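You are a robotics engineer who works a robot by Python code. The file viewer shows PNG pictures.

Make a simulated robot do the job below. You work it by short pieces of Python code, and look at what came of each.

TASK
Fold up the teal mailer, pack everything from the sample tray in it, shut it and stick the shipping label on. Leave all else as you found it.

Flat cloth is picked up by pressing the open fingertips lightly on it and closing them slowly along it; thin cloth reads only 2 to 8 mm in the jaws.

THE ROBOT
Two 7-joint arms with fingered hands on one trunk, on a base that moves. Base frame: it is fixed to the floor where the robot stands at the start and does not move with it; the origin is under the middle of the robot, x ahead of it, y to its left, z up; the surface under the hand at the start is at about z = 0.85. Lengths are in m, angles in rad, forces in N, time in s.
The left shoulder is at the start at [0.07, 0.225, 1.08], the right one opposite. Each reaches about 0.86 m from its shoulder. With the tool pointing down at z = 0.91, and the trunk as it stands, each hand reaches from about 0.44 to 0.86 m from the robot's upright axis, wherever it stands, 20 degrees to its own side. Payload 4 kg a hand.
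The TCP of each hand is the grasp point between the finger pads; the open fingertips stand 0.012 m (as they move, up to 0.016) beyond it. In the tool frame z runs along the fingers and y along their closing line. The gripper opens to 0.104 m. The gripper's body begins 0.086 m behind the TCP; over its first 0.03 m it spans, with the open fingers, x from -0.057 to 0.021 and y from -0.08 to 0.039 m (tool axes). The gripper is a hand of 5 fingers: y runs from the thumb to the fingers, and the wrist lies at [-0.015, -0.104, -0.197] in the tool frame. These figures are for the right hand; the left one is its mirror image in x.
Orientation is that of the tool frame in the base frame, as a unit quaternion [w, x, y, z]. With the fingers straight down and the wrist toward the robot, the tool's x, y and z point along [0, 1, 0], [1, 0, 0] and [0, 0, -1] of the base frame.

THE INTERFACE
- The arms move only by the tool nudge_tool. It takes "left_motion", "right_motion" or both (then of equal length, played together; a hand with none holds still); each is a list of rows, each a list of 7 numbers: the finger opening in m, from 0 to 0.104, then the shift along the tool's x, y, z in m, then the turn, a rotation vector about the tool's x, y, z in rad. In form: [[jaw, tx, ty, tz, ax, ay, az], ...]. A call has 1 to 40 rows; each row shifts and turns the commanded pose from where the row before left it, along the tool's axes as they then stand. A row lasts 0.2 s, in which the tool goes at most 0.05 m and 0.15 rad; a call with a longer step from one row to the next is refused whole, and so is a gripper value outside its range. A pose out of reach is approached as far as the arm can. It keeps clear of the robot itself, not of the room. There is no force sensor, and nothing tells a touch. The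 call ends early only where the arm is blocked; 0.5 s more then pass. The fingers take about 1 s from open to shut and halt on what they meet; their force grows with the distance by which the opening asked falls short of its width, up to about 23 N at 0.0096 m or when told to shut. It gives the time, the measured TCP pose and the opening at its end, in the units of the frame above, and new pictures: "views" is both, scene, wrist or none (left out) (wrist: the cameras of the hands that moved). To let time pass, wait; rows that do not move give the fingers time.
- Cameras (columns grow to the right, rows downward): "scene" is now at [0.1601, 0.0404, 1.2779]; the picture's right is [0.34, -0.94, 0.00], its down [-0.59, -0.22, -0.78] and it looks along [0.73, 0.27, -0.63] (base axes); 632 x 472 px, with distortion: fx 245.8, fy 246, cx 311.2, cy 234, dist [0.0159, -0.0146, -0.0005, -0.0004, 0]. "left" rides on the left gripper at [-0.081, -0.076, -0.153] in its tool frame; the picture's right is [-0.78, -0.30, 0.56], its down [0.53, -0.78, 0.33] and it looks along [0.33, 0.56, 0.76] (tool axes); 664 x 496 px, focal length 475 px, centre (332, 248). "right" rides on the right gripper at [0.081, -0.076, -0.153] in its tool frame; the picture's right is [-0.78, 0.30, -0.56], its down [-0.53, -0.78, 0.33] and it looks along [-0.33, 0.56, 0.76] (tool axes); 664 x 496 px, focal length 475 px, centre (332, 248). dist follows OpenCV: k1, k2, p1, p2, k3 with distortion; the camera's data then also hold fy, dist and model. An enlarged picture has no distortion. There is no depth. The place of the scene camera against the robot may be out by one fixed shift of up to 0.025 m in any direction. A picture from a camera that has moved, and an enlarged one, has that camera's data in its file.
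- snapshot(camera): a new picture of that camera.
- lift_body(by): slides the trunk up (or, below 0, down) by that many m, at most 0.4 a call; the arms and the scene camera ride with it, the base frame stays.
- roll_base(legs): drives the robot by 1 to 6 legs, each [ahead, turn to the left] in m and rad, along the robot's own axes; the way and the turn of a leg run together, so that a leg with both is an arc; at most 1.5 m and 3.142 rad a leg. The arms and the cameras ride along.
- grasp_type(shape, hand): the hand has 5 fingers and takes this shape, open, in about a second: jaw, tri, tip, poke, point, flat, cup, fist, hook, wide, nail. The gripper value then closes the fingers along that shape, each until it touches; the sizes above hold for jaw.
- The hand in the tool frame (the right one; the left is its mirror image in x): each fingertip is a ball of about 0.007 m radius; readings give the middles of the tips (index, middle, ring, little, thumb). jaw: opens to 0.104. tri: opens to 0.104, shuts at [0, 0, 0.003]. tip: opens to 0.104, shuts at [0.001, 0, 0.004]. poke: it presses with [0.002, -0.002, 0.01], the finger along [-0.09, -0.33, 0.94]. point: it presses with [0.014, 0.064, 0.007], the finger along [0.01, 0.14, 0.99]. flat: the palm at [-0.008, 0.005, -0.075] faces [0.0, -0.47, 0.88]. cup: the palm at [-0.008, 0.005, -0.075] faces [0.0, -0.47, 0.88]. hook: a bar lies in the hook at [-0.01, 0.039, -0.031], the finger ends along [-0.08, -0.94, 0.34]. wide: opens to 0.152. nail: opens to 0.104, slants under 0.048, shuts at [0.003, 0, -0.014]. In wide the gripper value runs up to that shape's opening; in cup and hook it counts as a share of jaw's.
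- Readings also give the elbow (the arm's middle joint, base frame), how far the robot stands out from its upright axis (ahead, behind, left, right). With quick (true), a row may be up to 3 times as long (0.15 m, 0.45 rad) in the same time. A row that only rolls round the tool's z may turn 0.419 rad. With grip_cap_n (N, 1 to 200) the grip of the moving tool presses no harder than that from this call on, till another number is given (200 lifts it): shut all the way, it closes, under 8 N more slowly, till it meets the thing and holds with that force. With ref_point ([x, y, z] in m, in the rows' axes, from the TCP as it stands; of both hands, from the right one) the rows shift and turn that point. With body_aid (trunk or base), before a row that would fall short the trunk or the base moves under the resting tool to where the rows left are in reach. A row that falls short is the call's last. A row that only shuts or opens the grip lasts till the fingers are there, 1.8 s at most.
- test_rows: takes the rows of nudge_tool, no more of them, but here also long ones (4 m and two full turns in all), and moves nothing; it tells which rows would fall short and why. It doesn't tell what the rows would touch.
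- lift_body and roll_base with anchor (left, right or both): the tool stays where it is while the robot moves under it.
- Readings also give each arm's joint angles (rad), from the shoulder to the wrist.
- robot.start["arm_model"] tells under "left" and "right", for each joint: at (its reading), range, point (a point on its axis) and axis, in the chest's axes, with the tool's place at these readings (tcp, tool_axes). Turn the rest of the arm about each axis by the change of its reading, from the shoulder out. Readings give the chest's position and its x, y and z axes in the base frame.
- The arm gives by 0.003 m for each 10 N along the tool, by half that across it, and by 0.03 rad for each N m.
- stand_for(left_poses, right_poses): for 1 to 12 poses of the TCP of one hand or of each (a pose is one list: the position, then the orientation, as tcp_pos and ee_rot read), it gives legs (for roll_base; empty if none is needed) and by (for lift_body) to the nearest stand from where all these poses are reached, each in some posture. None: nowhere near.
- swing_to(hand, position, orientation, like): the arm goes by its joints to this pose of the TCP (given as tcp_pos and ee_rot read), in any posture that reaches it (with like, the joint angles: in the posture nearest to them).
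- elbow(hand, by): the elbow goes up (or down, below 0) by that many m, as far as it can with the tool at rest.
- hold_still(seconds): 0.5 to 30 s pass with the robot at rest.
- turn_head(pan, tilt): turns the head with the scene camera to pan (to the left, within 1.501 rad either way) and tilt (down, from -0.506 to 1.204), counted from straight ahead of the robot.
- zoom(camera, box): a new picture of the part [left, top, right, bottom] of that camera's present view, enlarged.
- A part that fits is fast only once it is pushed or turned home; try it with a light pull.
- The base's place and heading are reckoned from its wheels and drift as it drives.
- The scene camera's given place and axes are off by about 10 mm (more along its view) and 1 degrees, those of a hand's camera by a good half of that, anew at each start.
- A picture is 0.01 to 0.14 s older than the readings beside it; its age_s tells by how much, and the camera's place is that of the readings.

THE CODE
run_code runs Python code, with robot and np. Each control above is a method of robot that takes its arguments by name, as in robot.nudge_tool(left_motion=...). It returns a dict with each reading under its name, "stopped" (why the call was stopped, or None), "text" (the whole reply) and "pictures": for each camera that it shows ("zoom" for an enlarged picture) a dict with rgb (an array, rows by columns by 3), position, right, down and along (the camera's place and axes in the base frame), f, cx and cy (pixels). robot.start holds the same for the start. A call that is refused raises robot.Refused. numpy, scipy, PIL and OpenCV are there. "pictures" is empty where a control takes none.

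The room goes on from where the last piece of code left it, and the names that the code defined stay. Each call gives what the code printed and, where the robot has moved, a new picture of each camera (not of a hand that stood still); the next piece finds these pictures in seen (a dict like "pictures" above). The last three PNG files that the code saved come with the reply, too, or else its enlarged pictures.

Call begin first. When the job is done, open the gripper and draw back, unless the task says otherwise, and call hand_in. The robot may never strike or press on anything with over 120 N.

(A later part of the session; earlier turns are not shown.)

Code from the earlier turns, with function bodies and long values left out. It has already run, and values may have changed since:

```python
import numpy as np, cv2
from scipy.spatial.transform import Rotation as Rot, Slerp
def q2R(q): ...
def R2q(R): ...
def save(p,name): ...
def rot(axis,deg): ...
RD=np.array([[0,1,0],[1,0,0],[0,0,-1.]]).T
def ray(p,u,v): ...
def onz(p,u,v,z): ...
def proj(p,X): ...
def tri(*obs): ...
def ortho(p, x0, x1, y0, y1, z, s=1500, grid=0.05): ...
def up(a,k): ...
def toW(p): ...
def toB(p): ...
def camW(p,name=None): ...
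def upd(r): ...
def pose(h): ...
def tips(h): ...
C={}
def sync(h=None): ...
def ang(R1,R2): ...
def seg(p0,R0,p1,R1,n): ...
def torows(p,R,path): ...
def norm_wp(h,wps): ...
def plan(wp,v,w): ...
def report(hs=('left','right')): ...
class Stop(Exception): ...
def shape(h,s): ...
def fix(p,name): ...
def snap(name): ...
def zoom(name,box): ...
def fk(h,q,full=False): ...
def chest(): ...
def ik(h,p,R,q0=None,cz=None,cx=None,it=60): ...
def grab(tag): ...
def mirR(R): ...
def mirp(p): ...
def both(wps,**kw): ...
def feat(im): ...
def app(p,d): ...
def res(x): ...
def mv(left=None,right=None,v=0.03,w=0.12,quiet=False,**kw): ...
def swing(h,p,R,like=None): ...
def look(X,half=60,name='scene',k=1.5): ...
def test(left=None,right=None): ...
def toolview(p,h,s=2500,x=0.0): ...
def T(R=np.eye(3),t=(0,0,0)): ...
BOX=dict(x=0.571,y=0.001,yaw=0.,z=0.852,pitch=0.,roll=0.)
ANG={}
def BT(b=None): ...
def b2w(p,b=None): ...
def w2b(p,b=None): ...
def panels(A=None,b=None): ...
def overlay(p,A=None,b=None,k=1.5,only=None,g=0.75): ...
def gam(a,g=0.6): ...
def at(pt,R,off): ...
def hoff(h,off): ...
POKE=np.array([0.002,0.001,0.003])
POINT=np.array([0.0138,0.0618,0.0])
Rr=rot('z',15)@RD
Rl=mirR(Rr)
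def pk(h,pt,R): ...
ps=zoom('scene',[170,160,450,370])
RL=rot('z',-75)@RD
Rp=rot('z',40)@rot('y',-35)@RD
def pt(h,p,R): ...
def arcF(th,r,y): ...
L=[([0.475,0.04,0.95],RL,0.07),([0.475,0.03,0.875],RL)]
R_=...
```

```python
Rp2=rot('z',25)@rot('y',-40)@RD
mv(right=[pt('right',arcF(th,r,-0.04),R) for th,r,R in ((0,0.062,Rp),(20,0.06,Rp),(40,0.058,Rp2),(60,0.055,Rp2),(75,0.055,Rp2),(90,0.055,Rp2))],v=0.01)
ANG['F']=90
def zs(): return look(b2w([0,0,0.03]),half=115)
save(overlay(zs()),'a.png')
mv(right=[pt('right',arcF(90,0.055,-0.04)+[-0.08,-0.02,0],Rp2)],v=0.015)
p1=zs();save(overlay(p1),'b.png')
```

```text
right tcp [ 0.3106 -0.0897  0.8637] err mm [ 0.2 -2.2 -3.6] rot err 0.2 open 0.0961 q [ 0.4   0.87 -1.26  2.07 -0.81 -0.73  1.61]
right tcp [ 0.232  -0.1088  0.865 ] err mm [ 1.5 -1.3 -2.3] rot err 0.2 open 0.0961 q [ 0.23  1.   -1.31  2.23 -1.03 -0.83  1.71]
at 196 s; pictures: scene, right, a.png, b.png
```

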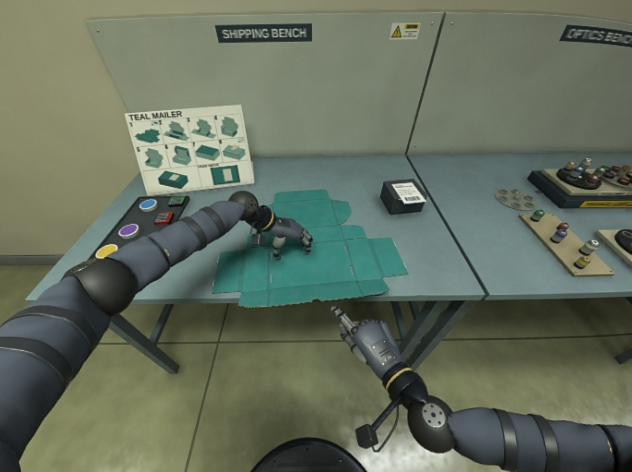

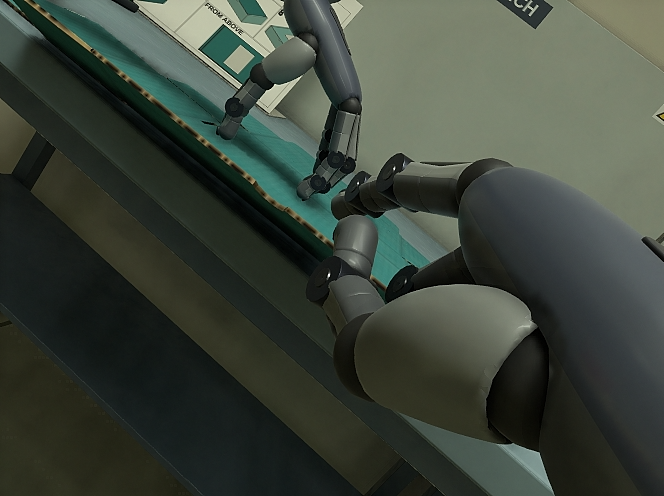

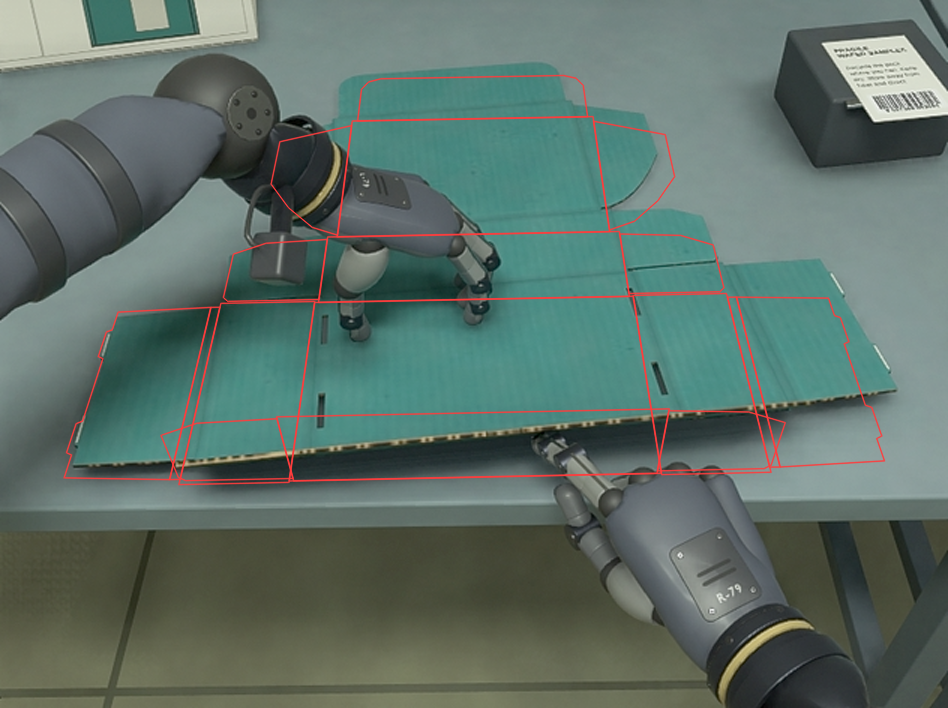

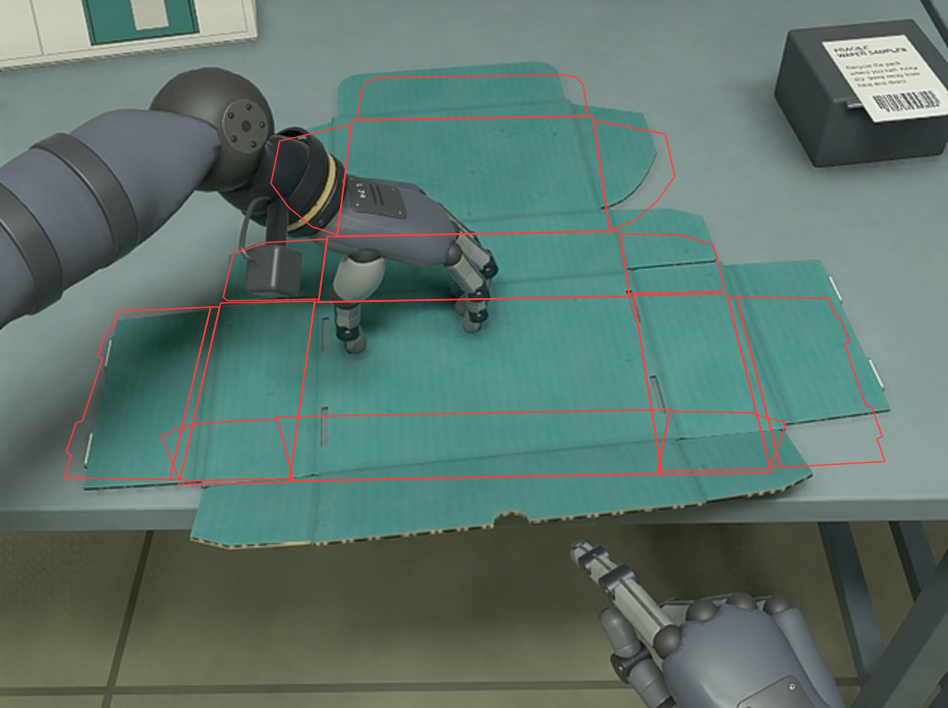

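```python
src6=r'''
from scipy.optimize import least_squares
def fit(obs,free,k=1.5,apply=True):
    # obs: (picture,panel,vertex,u,v) with pixel coords in the k-times picture
    def un(x):
        b=dict(BOX);A=dict(ANG)
        for n,v in zip(free,x):
            if n in('x','y','z'): b[n]=v/1000
            elif n in ('yaw','pitch','roll'): b[n]=v
            else: A[n]=v
        return A,b
    def res(x):
        P=panels(*un(x)); return np.concatenate([proj(p,P[n][i])[0]*k-[u,v] for p,n,i,u,v in obs])
    x0=[BOX[n]*1000 if n in('x','y','z') else BOX[n] if n in ('yaw','pitch','roll') else ANG.get(n,0.) for n in free]
    s=least_squares(res,np.array(x0,float)+1e-3); A,b=un(s.x)
    if apply: BOX.update(b);ANG.update(A)
    print({n:round(float(v),1) for n,v in zip(free,s.x)},'res',np.round(s.fun,0))
'''
open('h5.py','w').write(src6); exec(src6)
ANG['F']=15
# IR vertices: 1 = corner at local -y, 10 = local +y
for n in ('IR','IL','F'): print(n,np.round(proj(p1,panels()[n])*1.5).tolist())
fit([(p1,'IR',10,821,260),(p1,'IR',1,889,410),(p1,'IL',10,85,489),(p1,'F',1,312,544),(p1,'F',2,706,503)],['x','y','yaw','F'])
report()
```

```text
IR [[780.0, 467.0], [884.0, 461.0], [877.0, 438.0], [882.0, 436.0], [872.0, 407.0], [865.0, 405.0], [844.0, 344.0], [849.0, 341.0], [840.0, 317.0], [834.0, 315.0], [828.0, 298.0], [736.0, 297.0]]
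IL [[210.0, 306.0], [117.0, 311.0], [112.0, 329.0], [106.0, 331.0], [97.0, 356.0], [102.0, 358.0], [82.0, 420.0], [75.0, 423.0], [66.0, 452.0], [71.0, 454.0], [63.0, 477.0], [169.0, 479.0]]
F [[293.0, 481.0], [275.0, 564.0], [676.0, 556.0], [657.0, 473.0]]
{'x': 451.4, 'y': -24.6, 'yaw': 5.1, 'F': 22.4} res [-3.  1.  0.  1.  1. -0.  1. -1.  0.  0.]
left tcp [0.4769 0.0299 0.8649] err mm [ 1.9 -0.1  2.9] rot err 0.2 open 0.0690 q [ 1.14  0.3  -1.29  0.96  1.63 -0.97 -0.84]
right tcp [ 0.232  -0.1088  0.865 ] err mm [ 1.5 -1.3 -2.3] rot err 0.2 open 0.0961 q [ 0.23  1.   -1.31  2.23 -1.03 -0.83  1.71]
at 196 s; pictures: none, as the robot has not moved
```

```python
def Rb(R): return rot('z',BOX['yaw'])@R
RL=Rb(rot('z',-90)@RD)
def wz(p,z): p=np.array(p,float); p[2]=z; return p
hp=b2w([-0.007,0.0,0])
mv(left=[(wz(C['left'][0],0.89),None),(wz(hp,0.89),RL,0.09),(wz(hp,0.87),RL)])
mv(left=[(wz(hp,0.858),RL)],v=0.004)
Rp2=Rb(rot('z',20)@rot('y',-40)@RD)
mv(right=[pt('right',arcF(5,0.10,-0.025),Rp2),pt('right',arcF(10,0.064,-0.025),Rp2)])
mv(right=[pt('right',arcF(th,r,-0.025),Rp2) for th,r in ((20,0.06),(40,0.058),(60,0.056),(75,0.056),(90,0.056))],v=0.008)
ANG['F']=90
save(overlay(zs()),'a.png'); report()
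```

```text
left tcp [ 0.4466 -0.0253  0.8672] err mm [ 2.1 -0.  -2.8] rot err 0.3 open 0.0910 q [ 1.15  0.2  -1.32  0.97  1.64 -1.02 -0.92]
left tcp [ 0.4478 -0.0272  0.8636] err mm [ 3.3 -2.   5.6] rot err 0.7 open 0.0893 q [ 1.14  0.19 -1.31  0.95  1.64 -1.01 -0.94]
right tcp [ 0.2733 -0.0961  0.8127] err mm [ 0.6 -1.  -2.3] rot err 0.2 open 0.0961 q [ 0.28  0.85 -1.3   1.98 -1.09 -0.74  1.81]
right tcp [ 0.329  -0.0895  0.8673] err mm [ 0.5  0.6 -1. ] rot err 0.3 open 0.0000 q [ 0.46  0.86 -1.28  2.03 -0.78 -0.7   1.62]
left tcp [ 0.4487 -0.0275  0.8631] err mm [ 4.3 -2.2  5.1] rot err 1.1 open 0.0899 q [ 1.14  0.2  -1.31  0.96  1.64 -1.01 -0.93]
right tcp [ 0.329  -0.0895  0.8673] err mm [ 0.5  0.6 -1. ] rot err 0.3 open 0.0000 q [ 0.46  0.86 -1.28  2.03 -0.78 -0.7   1.62]
at 203 s; pictures: scene, right, left, a.png
```

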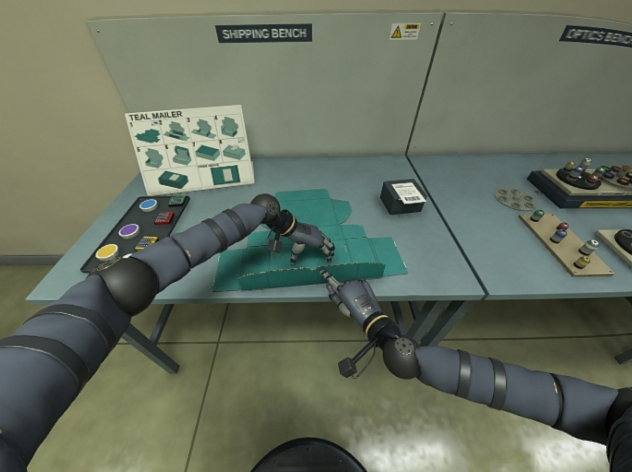

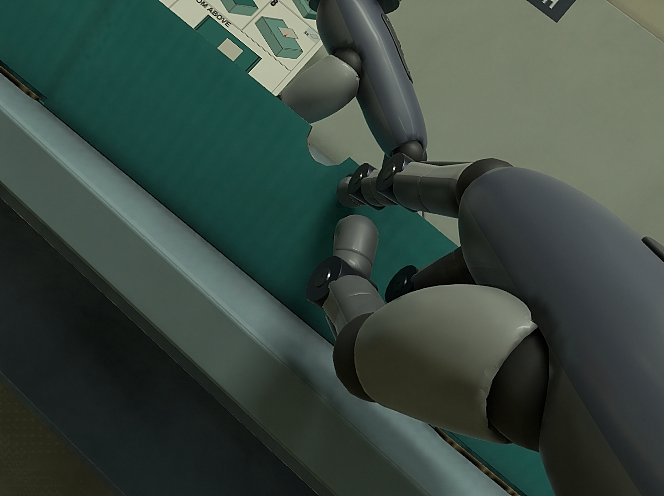

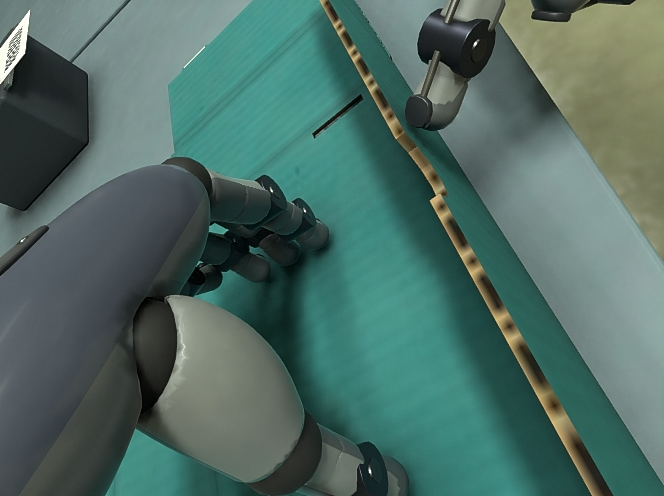

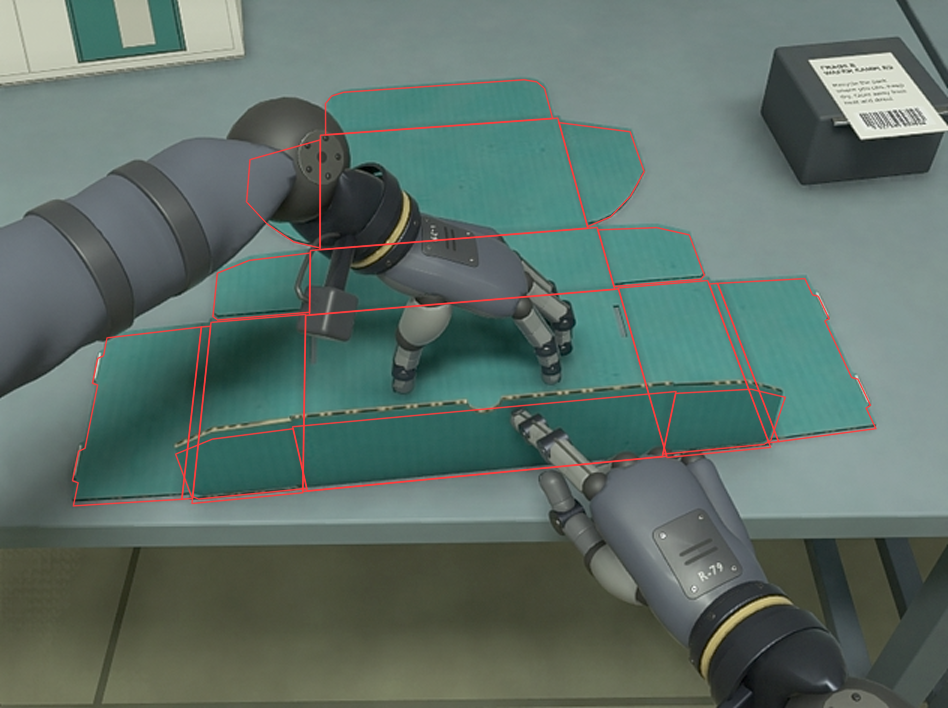

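```python
pa=zs()
back=rot('z',BOX['yaw'])@np.array([-0.07,-0.01,0])
mv(right=[pt('right',arcF(90,0.056,-0.025)+back,Rp2)],v=0.015,quiet=True)
pb=zs(); save(overlay(pb),'a.png')
mv(right=[pt('right',arcF(th,r,-0.025),Rp2) for th,r in ((60,0.06),(75,0.056),(90,0.056),(105,0.056),(122,0.056))],v=0.008)
pc=zs(); ANG['F']=125; save(overlay(pc),'b.png')
mv(right=[pt('right',arcF(90,0.056,-0.025),Rp2),pt('right',arcF(90,0.056,-0.025)+back,Rp2)],v=0.015,quiet=True)
pd=zs(); ANG['F']=90; save(overlay(pd),'c.png')
```

```text
right tcp [ 0.3601 -0.0883  0.8623] err mm [ 0.7 -1.  -2. ] rot err 0.4 open 0.0000 q [ 0.5   0.81 -1.25  1.94 -0.74 -0.64  1.62]
at 210 s; pictures: scene, right, a.png, b.png, c.png
```

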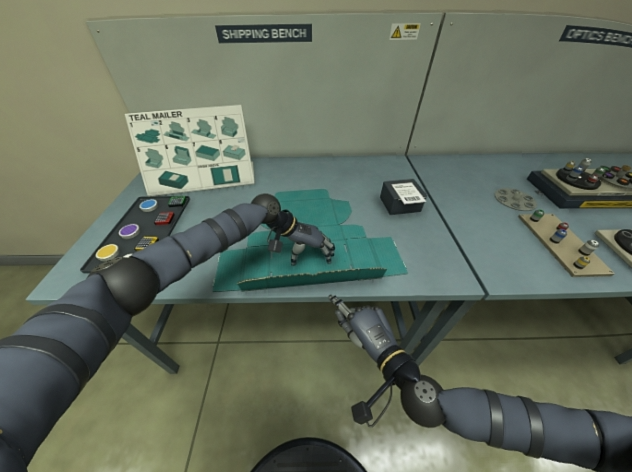

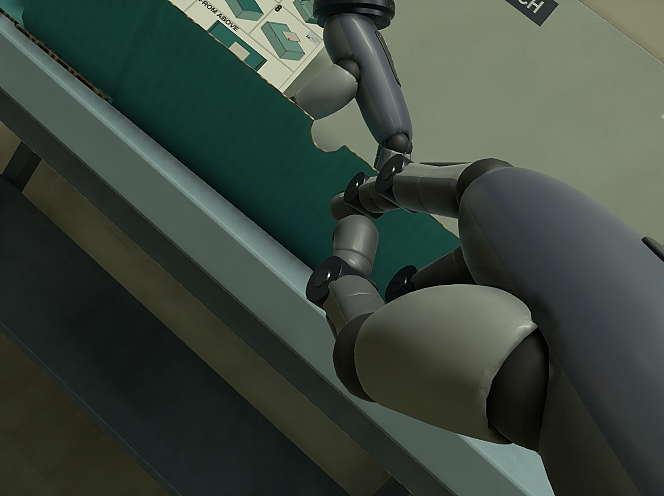

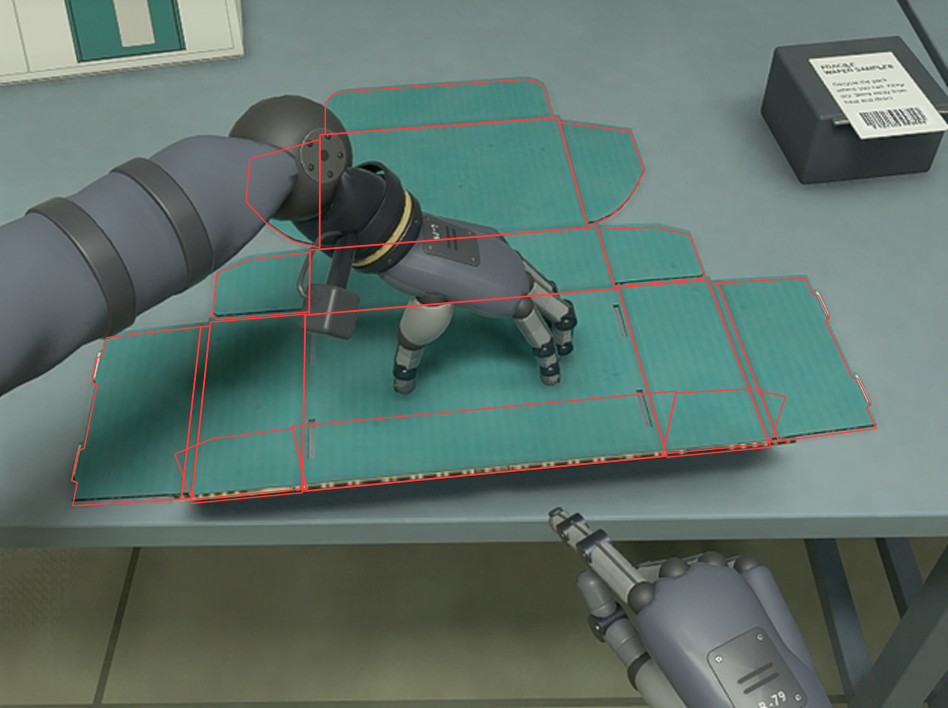

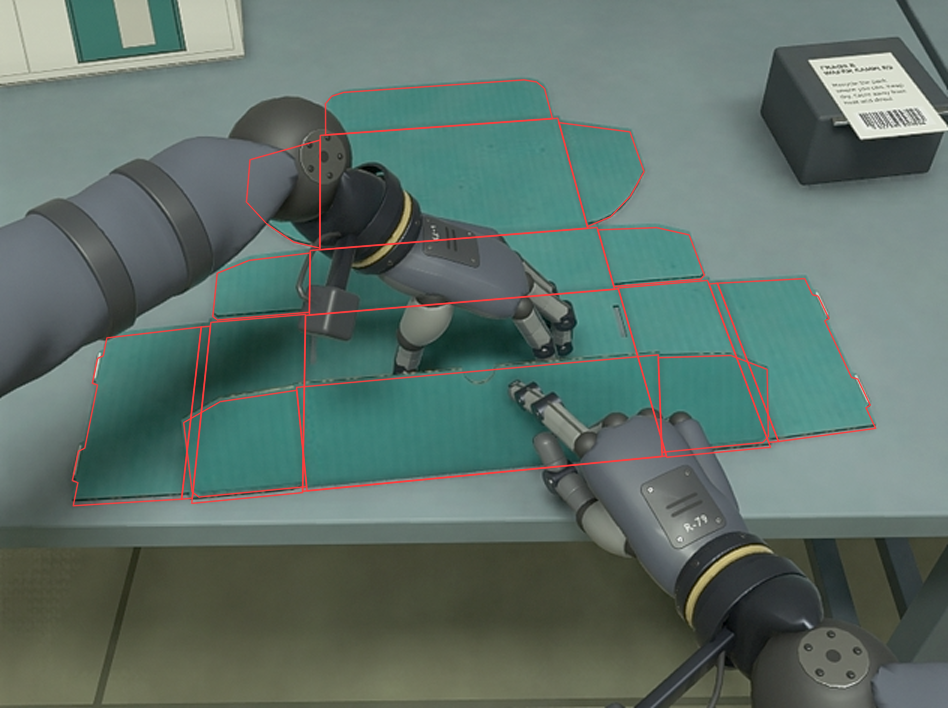

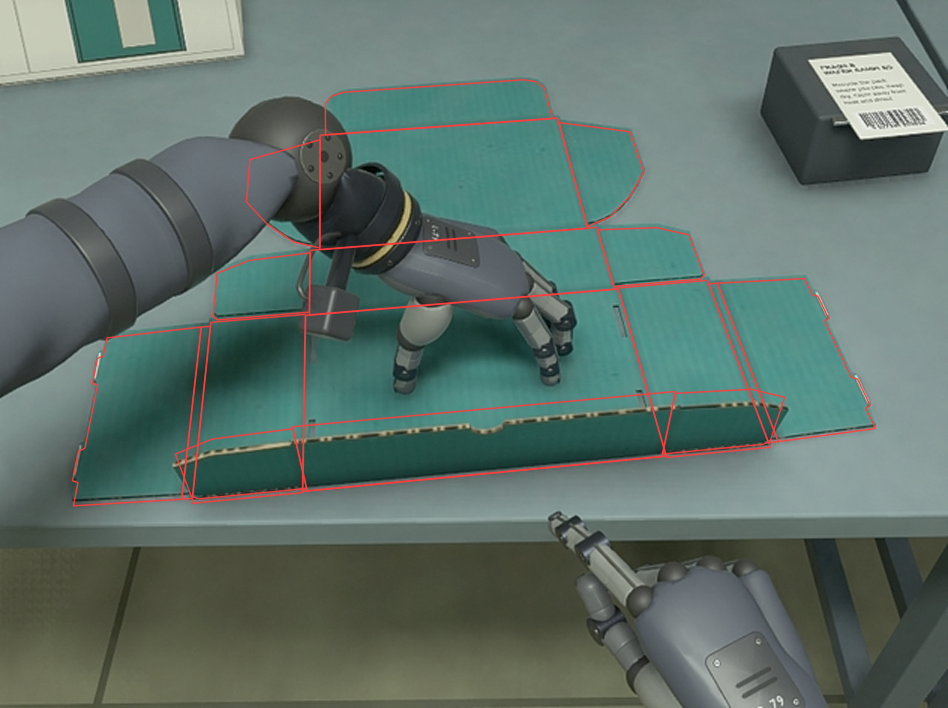

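```python
fit([(pd,'F',1,297,441),(pd,'F',2,652,408)],['F'])
upd(robot.hold_still(seconds=8)); pe=zs()
mv(right=[pt('right',arcF(th,r,-0.025),Rp2) for th,r in ((80,0.056),(90,0.056),(105,0.056),(120,0.056),(131,0.056))],v=0.008)
pc=zs(); ANG['F']=135; save(overlay(pc),'b.png')
mv(right=[pt('right',arcF(90,0.056,-0.025),Rp2),pt('right',arcF(90,0.056,-0.025)+back,Rp2)],v=0.015,quiet=True)
pf=zs(); ANG['F']=90; save(overlay(pf),'c.png')
save(np.vstack([up(gam(p['rgb'][230:340,100:540]),2.2) for p in (pd,pe,pf)]),'a.png')
```

```text
{'F': 82.7} res [-5. -2. 27. -5.]
right tcp [ 0.3691 -0.0875  0.8594] err mm [ 1.8 -0.9 -0.7] rot err 0.6 open 0.0001 q [ 0.51  0.8  -1.26  1.9  -0.75 -0.62  1.64]
at 224 s; pictures: scene, b.png, c.png, a.png
```

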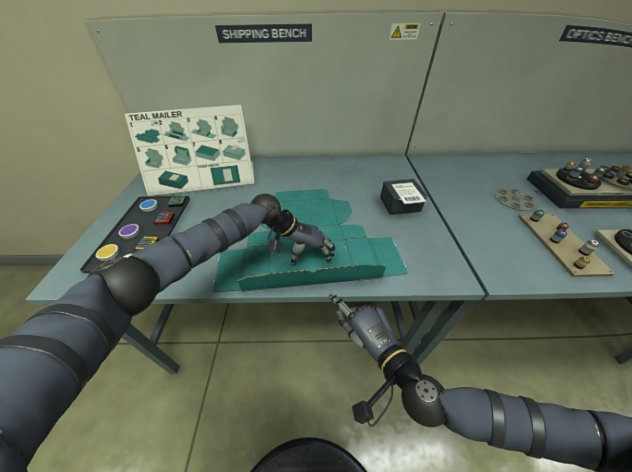

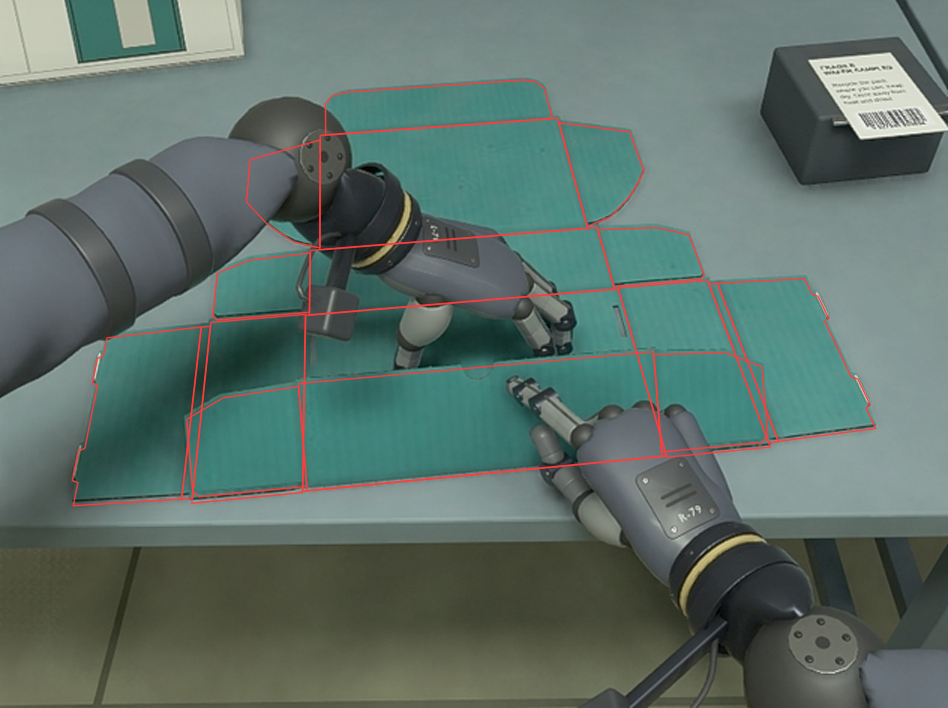

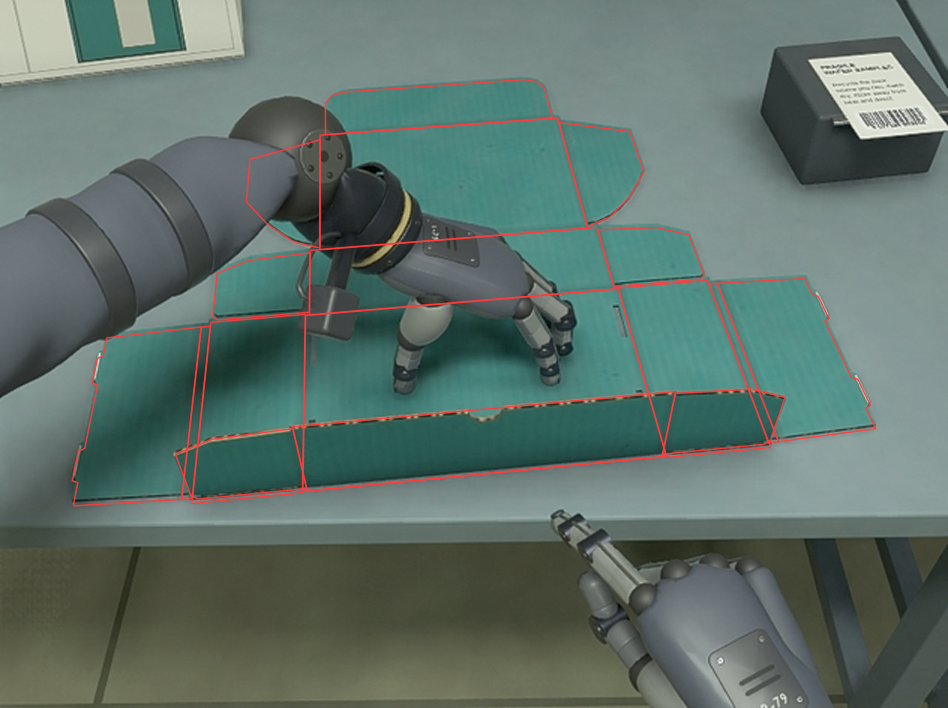

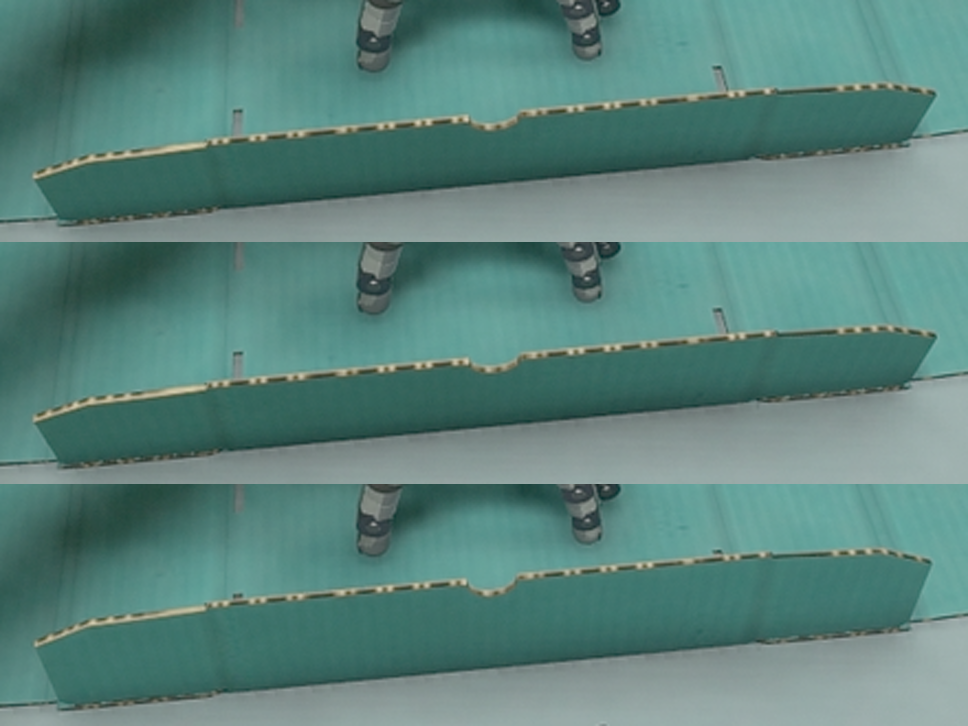

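```python
ANG['F']=89.5
mv(left=[(wz(C['left'][0],0.99),None),([0.40,0.10,1.02],rot('z',-10)@RD)],right=[([0.25,-0.25,1.0],rot('z',40)@rot('y',-25)@RD)])
shape('right','flat')
r=upd(robot.roll_base(legs=[[0.06,0]])); sync(); print(chest()[0])
RLp=Rb(RD)
gp=lambda z,y=0.03: b2w([-0.0805,y,z])
print(test(left=[(gp(0.11),RLp),(gp(0.04),RLp)]))
mv(left=[(gp(0.11),RLp,0.04)])
p=zs(); save(overlay(p),'a.png'); save(overlay(snap('left')),'b.png')
```

```text
left tcp [0.4044 0.1003 1.0187] err mm [ 4.4  0.3 -1.3] rot err 0.3 open 0.0914 q [ 1.39  0.67 -1.39  1.91  0.9  -1.36  1.08]
right tcp [ 0.2536 -0.2516  0.9969] err mm [ 3.6 -1.6 -3.1] rot err 0.3 open 0.0963 q [ 0.36  1.72 -0.86  2.36  0.41 -0.06  0.93]
[-0.0945 -0.0006  1.2296]
['every row is in reach']
left tcp [0.3642 0.0019 0.9645] err mm [-4.4  3.9  2.5] rot err 0.3 open 0.0412 q [ 1.27  0.34 -1.51  2.05  0.65 -1.77  1.68]
at 233 s; pictures: scene, right, left, a.png, b.png
```

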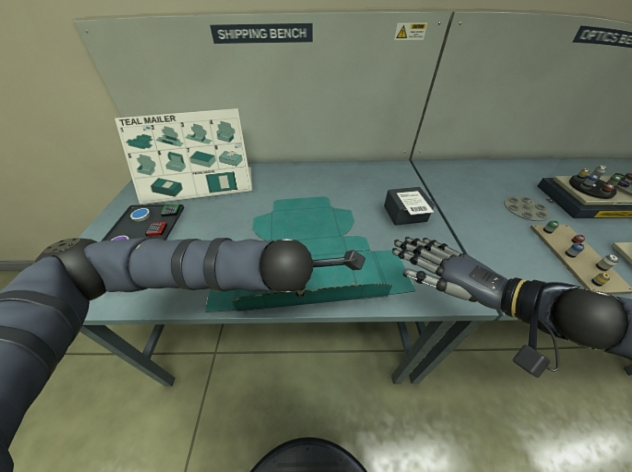

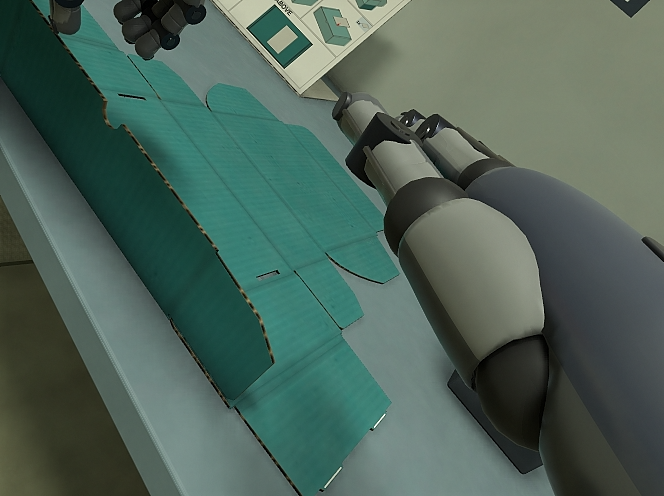

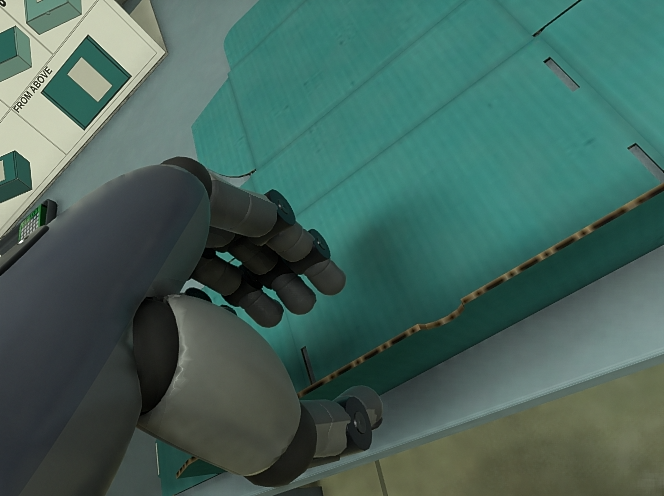

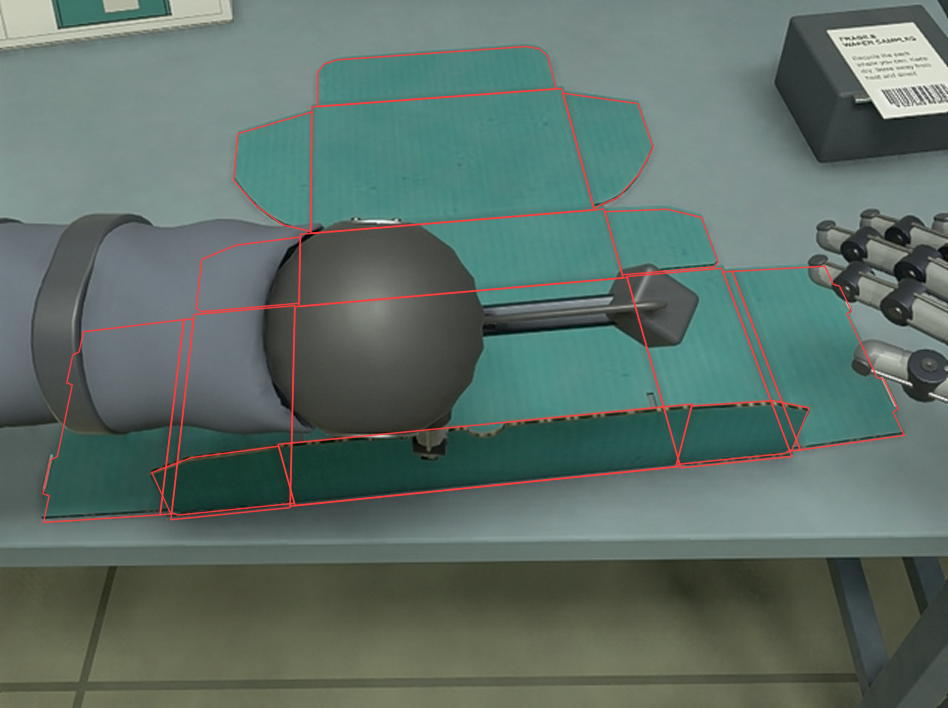

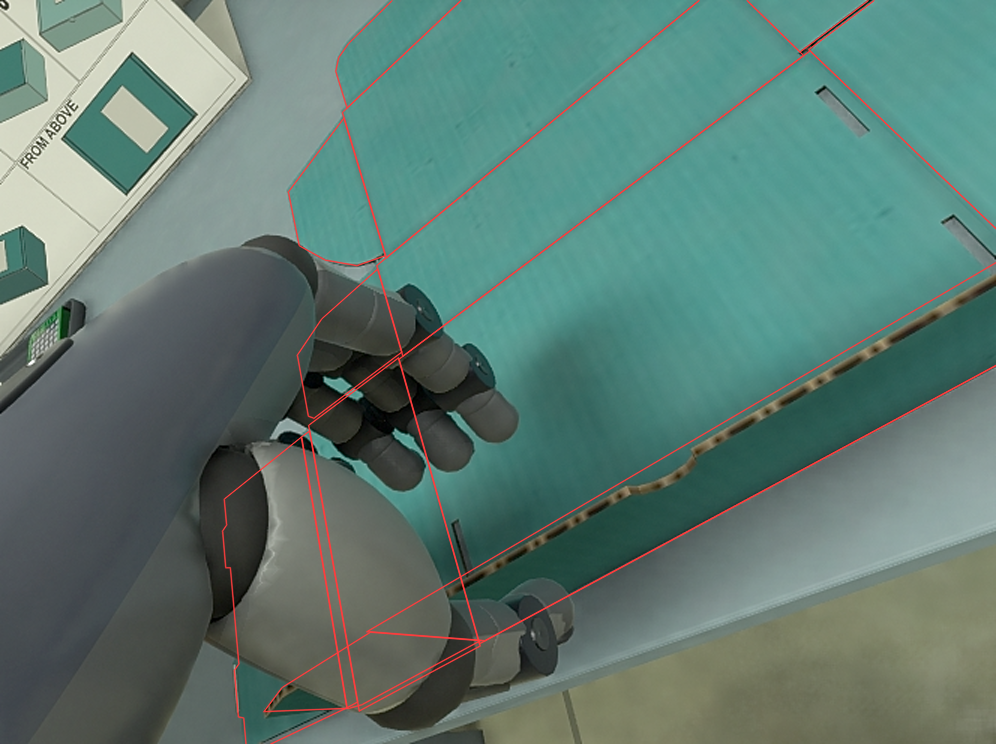

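```python
src7=r'''
def trim(*hs,g=0.8):
    tg={}
    for h in hs:
        p,R=pose(h); cp,cR=C[h]; tg[h]=[(cp,cR)]
        C[h]=(cp+g*(p-cp),cR@Rot.from_rotvec(g*0.7*Rot.from_matrix(cR.T@R).as_rotvec()).as_matrix())
    mv(**tg)
def Rb(R): return rot('z',BOX['yaw'])@R
def wz(p,z): p=np.array(p,float); p[2]=z; return p
def pt(h,p,R): return (at(p,R,hoff(h,POINT)),R)
def pk(h,p,R): return (at(p,R,hoff(h,POKE)),R)
def zs(half=115): return look(b2w([0,0,0.03]),half=half)
'''
open('h6.py','w').write(src7); exec(src7)
ANG['F']=87
mv(right=[([0.30,-0.33,1.0],None)],quiet=True)
trim('left')
mv(left=[(b2w([-0.083,0.03,0.042]),RLp)],v=0.015)
mv(left=[(None,None,0.0)],grip_cap_n=18)
B0=dict(BOX); G=np.linalg.inv(BT())@T(C['left'][1],C['left'][0])
def carry(x,y,yaw,lift):
    b=dict(x=x,y=y,yaw=yaw,z=0.852); M=BT(b)
    ph=np.degrees(np.arcsin(lift/0.456))
    P=T(t=(0.376,0,0))@T(rot('y',ph))@T(t=(-0.376,0,0))
    H=M@P@G; return (H[:3,3],H[:3,:3])
wps=[carry(B0['x'],B0['y'],B0['yaw'],0.015),carry(0.465,0.01,-13,0.02),carry(0.48,0.045,-31,0.02)]
print(test(left=wps+[carry(0.48,0.045,-31,0.14)]))
mv(left=wps,v=0.01,w=0.05)
BOX.update(x=0.48,y=0.045,yaw=-30)
p=zs(140); save(overlay(p),'a.png')
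```

```text
left tcp [ 0.3682 -0.0027  0.963 ] err mm [-0.4 -0.7  1. ] rot err 0.2 open 0.0412 q [ 1.27  0.33 -1.51  2.04  0.65 -1.76  1.67]
left tcp [ 0.3644 -0.0032  0.8944] err mm [-1.6 -1.   0.4] rot err 0.3 open 0.0412 q [ 1.17  0.33 -1.62  1.97  0.51 -1.66  1.72]
left tcp [ 0.3647 -0.0031  0.8945] err mm [-1.4 -0.9  0.5] rot err 0.3 open 0.0000 q [ 1.17  0.33 -1.62  1.97  0.51 -1.66  1.72]
['every row is in reach']
left tcp [0.4256 0.1099 0.9155] err mm [-0.7 -2.4  1.4] rot err 0.4 open 0.0000 q [ 1.31  0.79 -1.62  1.92  0.89 -0.95  0.78]
at 242 s; pictures: scene, right, left, a.png
```

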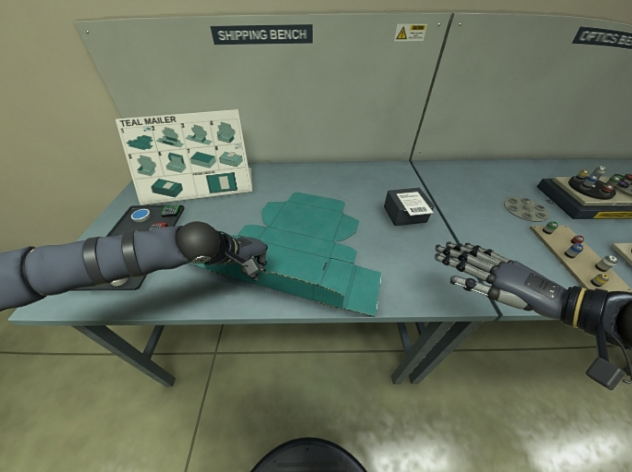

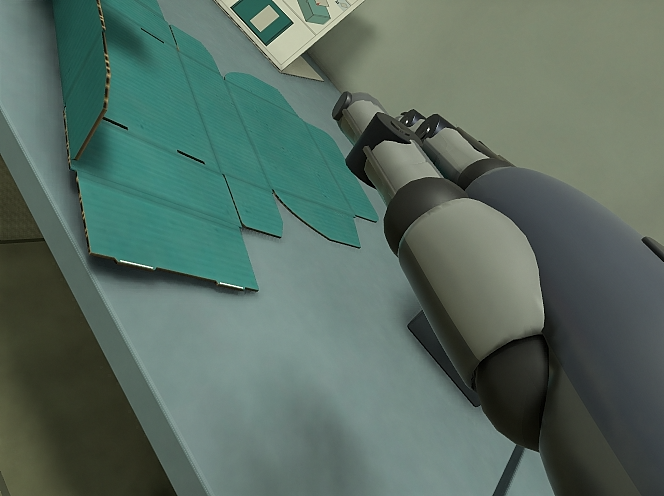

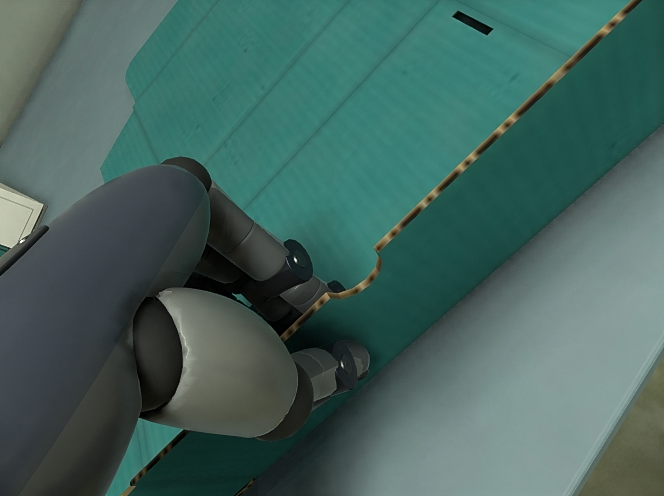

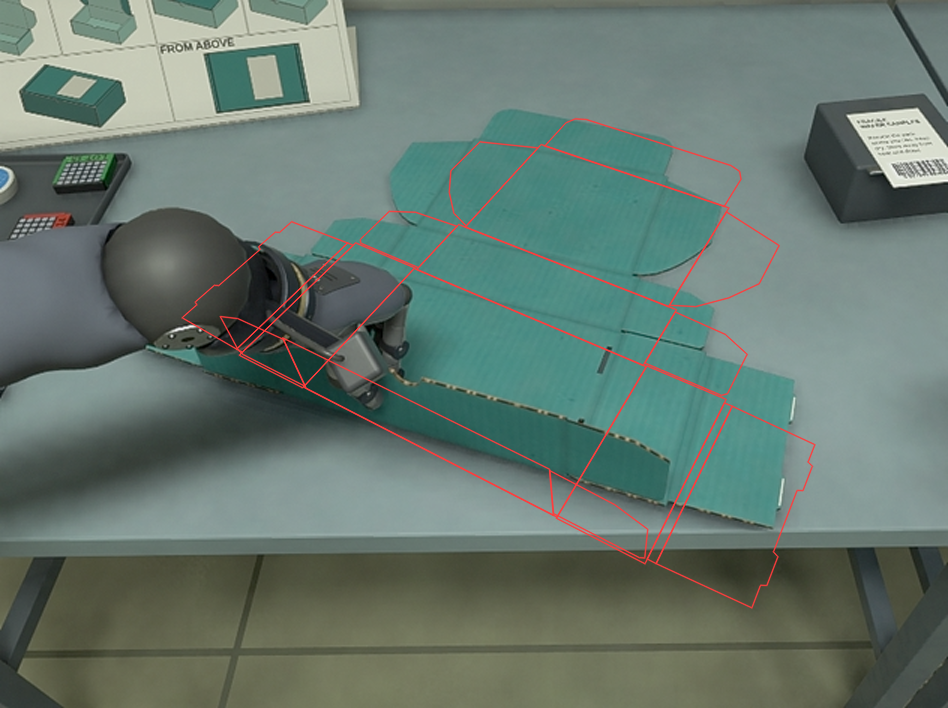

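```python
pp=C['left'][0].copy()
def hand_pose(p,yaw,ph): return (np.array(p),rot('z',yaw)@rot('y',ph)@RD)
mv(left=[hand_pose(pp+[0.0,0.012,0.01],-42,4),hand_pose(pp+[0.03,0.005,0.11],-42,14)],v=0.01,w=0.05)
p=zs(140); save(up(gam(p['rgb'],.75),1.5),'a.png'); p2=snap('right')
```

```text
left tcp [0.455  0.1158 1.0245] err mm [-1.3 -1.5  0.4] rot err 0.4 open 0.0000 q [ 1.59  0.67 -1.56  1.68  1.47 -1.2   0.29]
at 246 s; pictures: scene, left, a.png
```

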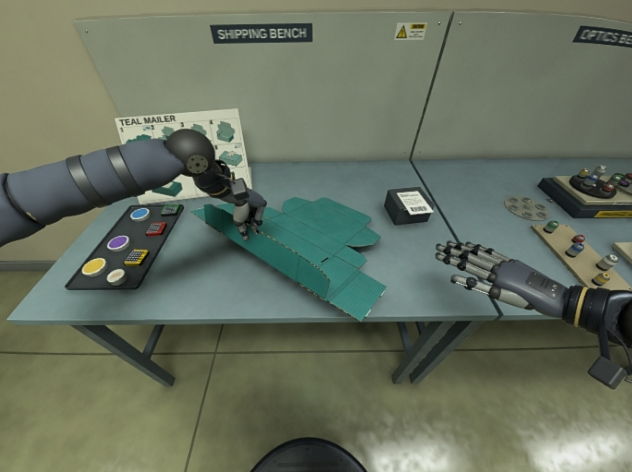

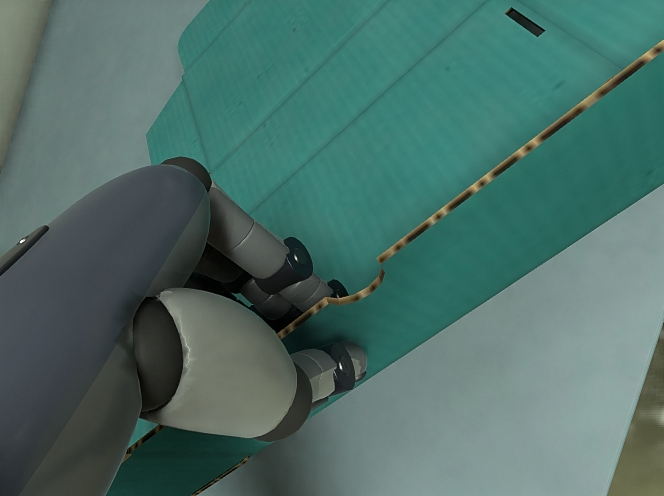

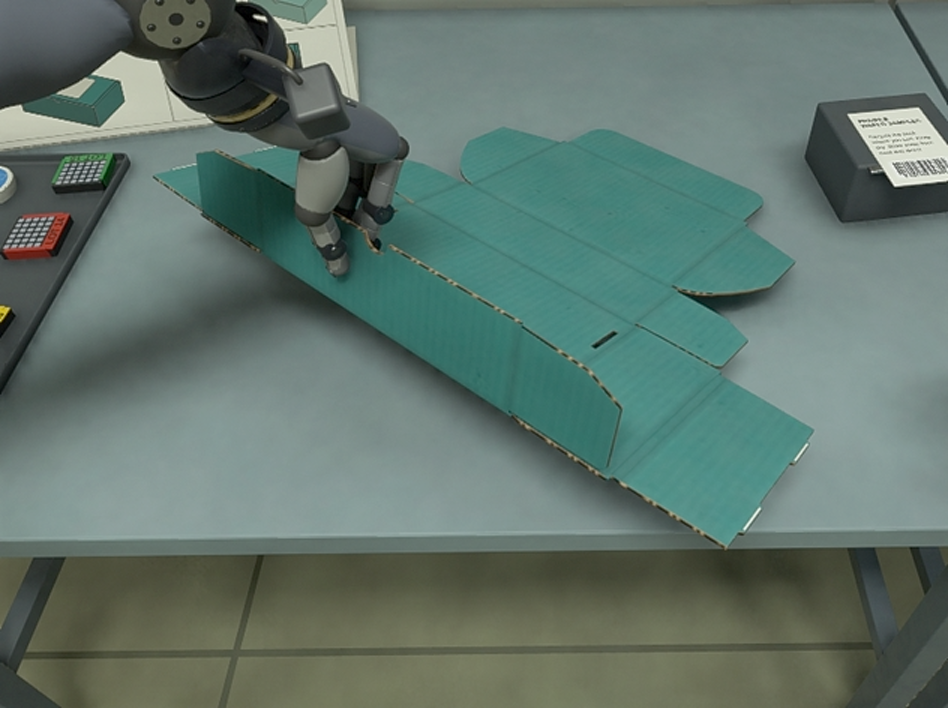

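```python
BOX.update(x=0.51,y=0.04,z=0.95,yaw=-33,pitch=18,roll=0)
for n in ('IR','IL','F','DR','DL','BR','lid'): print(n,np.round(proj(p,panels()[n])*1.5).astype(int).tolist())
fit([(p,'IR',10,813,430),(p,'IR',1,726,548),(p,'IL',10,153,177),(p,'F',2,522,324),(p,'F',3,511,414),(p,'DR',4,794,262),(p,'DR',3,770,288),(p,'DL',4,503,127),(p,'BR',3,747,341),(p,'lid',0,676,288),(p,'lid',1,747,224),(p,'lid',2,566,141)],['x','y','z','yaw','pitch','roll','B','lid','F'])
save(overlay(p),'a.png'); save(overlay(p2),'b.png')
P=panels()
for n in ('B','BR','lid','DR','tuck'): print(n,P[n])
```

```text
IR [[663, 438], [770, 489], [779, 472], [786, 473], [797, 452], [792, 448], [815, 405], [821, 406], [829, 389], [825, 386], [831, 374], [743, 334]]
IL [[350, 163], [295, 140], [281, 145], [276, 144], [257, 150], [258, 152], [209, 168], [204, 167], [181, 175], [182, 177], [164, 183], [219, 213]]
F [[289, 251], [285, 169], [565, 297], [551, 384]]
DR [[678, 255], [704, 260], [737, 260], [768, 255], [786, 234], [734, 205]]
DL [[474, 172], [462, 162], [459, 148], [462, 135], [493, 123], [549, 136]]
BR [[652, 290], [732, 324], [738, 324], [757, 300], [735, 283], [684, 261]]
lid [[677, 256], [736, 203], [553, 134], [473, 172]]
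{'x': 484.4, 'y': 55.5, 'z': 955.5, 'yaw': -38.2, 'pitch': 20.7, 'roll': -0.1, 'B': 4.8, 'lid': 1.4, 'F': 84.1} res [ 1.  0.  1. -1.  1. -1.  1.  2. -2. -0.  2.  0.  0. -0.  1.  1.  2.  0. -6. -1.  0. -0. -1.  0.]
B [[ 0.4685 -0.086   0.9275]
 [ 0.5237 -0.1293  0.9076]
 [ 0.6731  0.061   0.907 ]
 [ 0.6179  0.1044  0.9269]]
BR [[ 0.4708 -0.0877  0.9267]
 [ 0.427  -0.1436  0.9269]
 [ 0.4275 -0.1491  0.9258]
 [ 0.4638 -0.1777  0.9127]
 [ 0.4883 -0.1651  0.9093]
 [ 0.5215 -0.1276  0.9084]]
lid [[ 0.5287 -0.1231  0.9075]
 [ 0.6474 -0.2164  0.8686]
 [ 0.787  -0.0386  0.868 ]
 [ 0.6682  0.0547  0.907 ]]
DR [[ 0.5302 -0.1242  0.907 ]
 [ 0.5242 -0.1475  0.9046]
 [ 0.5291 -0.1806  0.8984]
 [ 0.5409 -0.2141  0.8907]
 [ 0.5859 -0.2494  0.876 ]
 [ 0.6421 -0.2122  0.8703]]
tuck [[ 0.6505 -0.2124  0.8686]
 [ 0.6886 -0.2423  0.8561]
 [ 0.7014 -0.2448  0.8531]
 [ 0.7127 -0.2384  0.8518]
 [ 0.8238 -0.0967  0.8513]
 [ 0.8274 -0.0843  0.8526]
 [ 0.8219 -0.0724  0.8555]
 [ 0.7839 -0.0425  0.868 ]]
at 246 s; pictures: a.png, b.png
```

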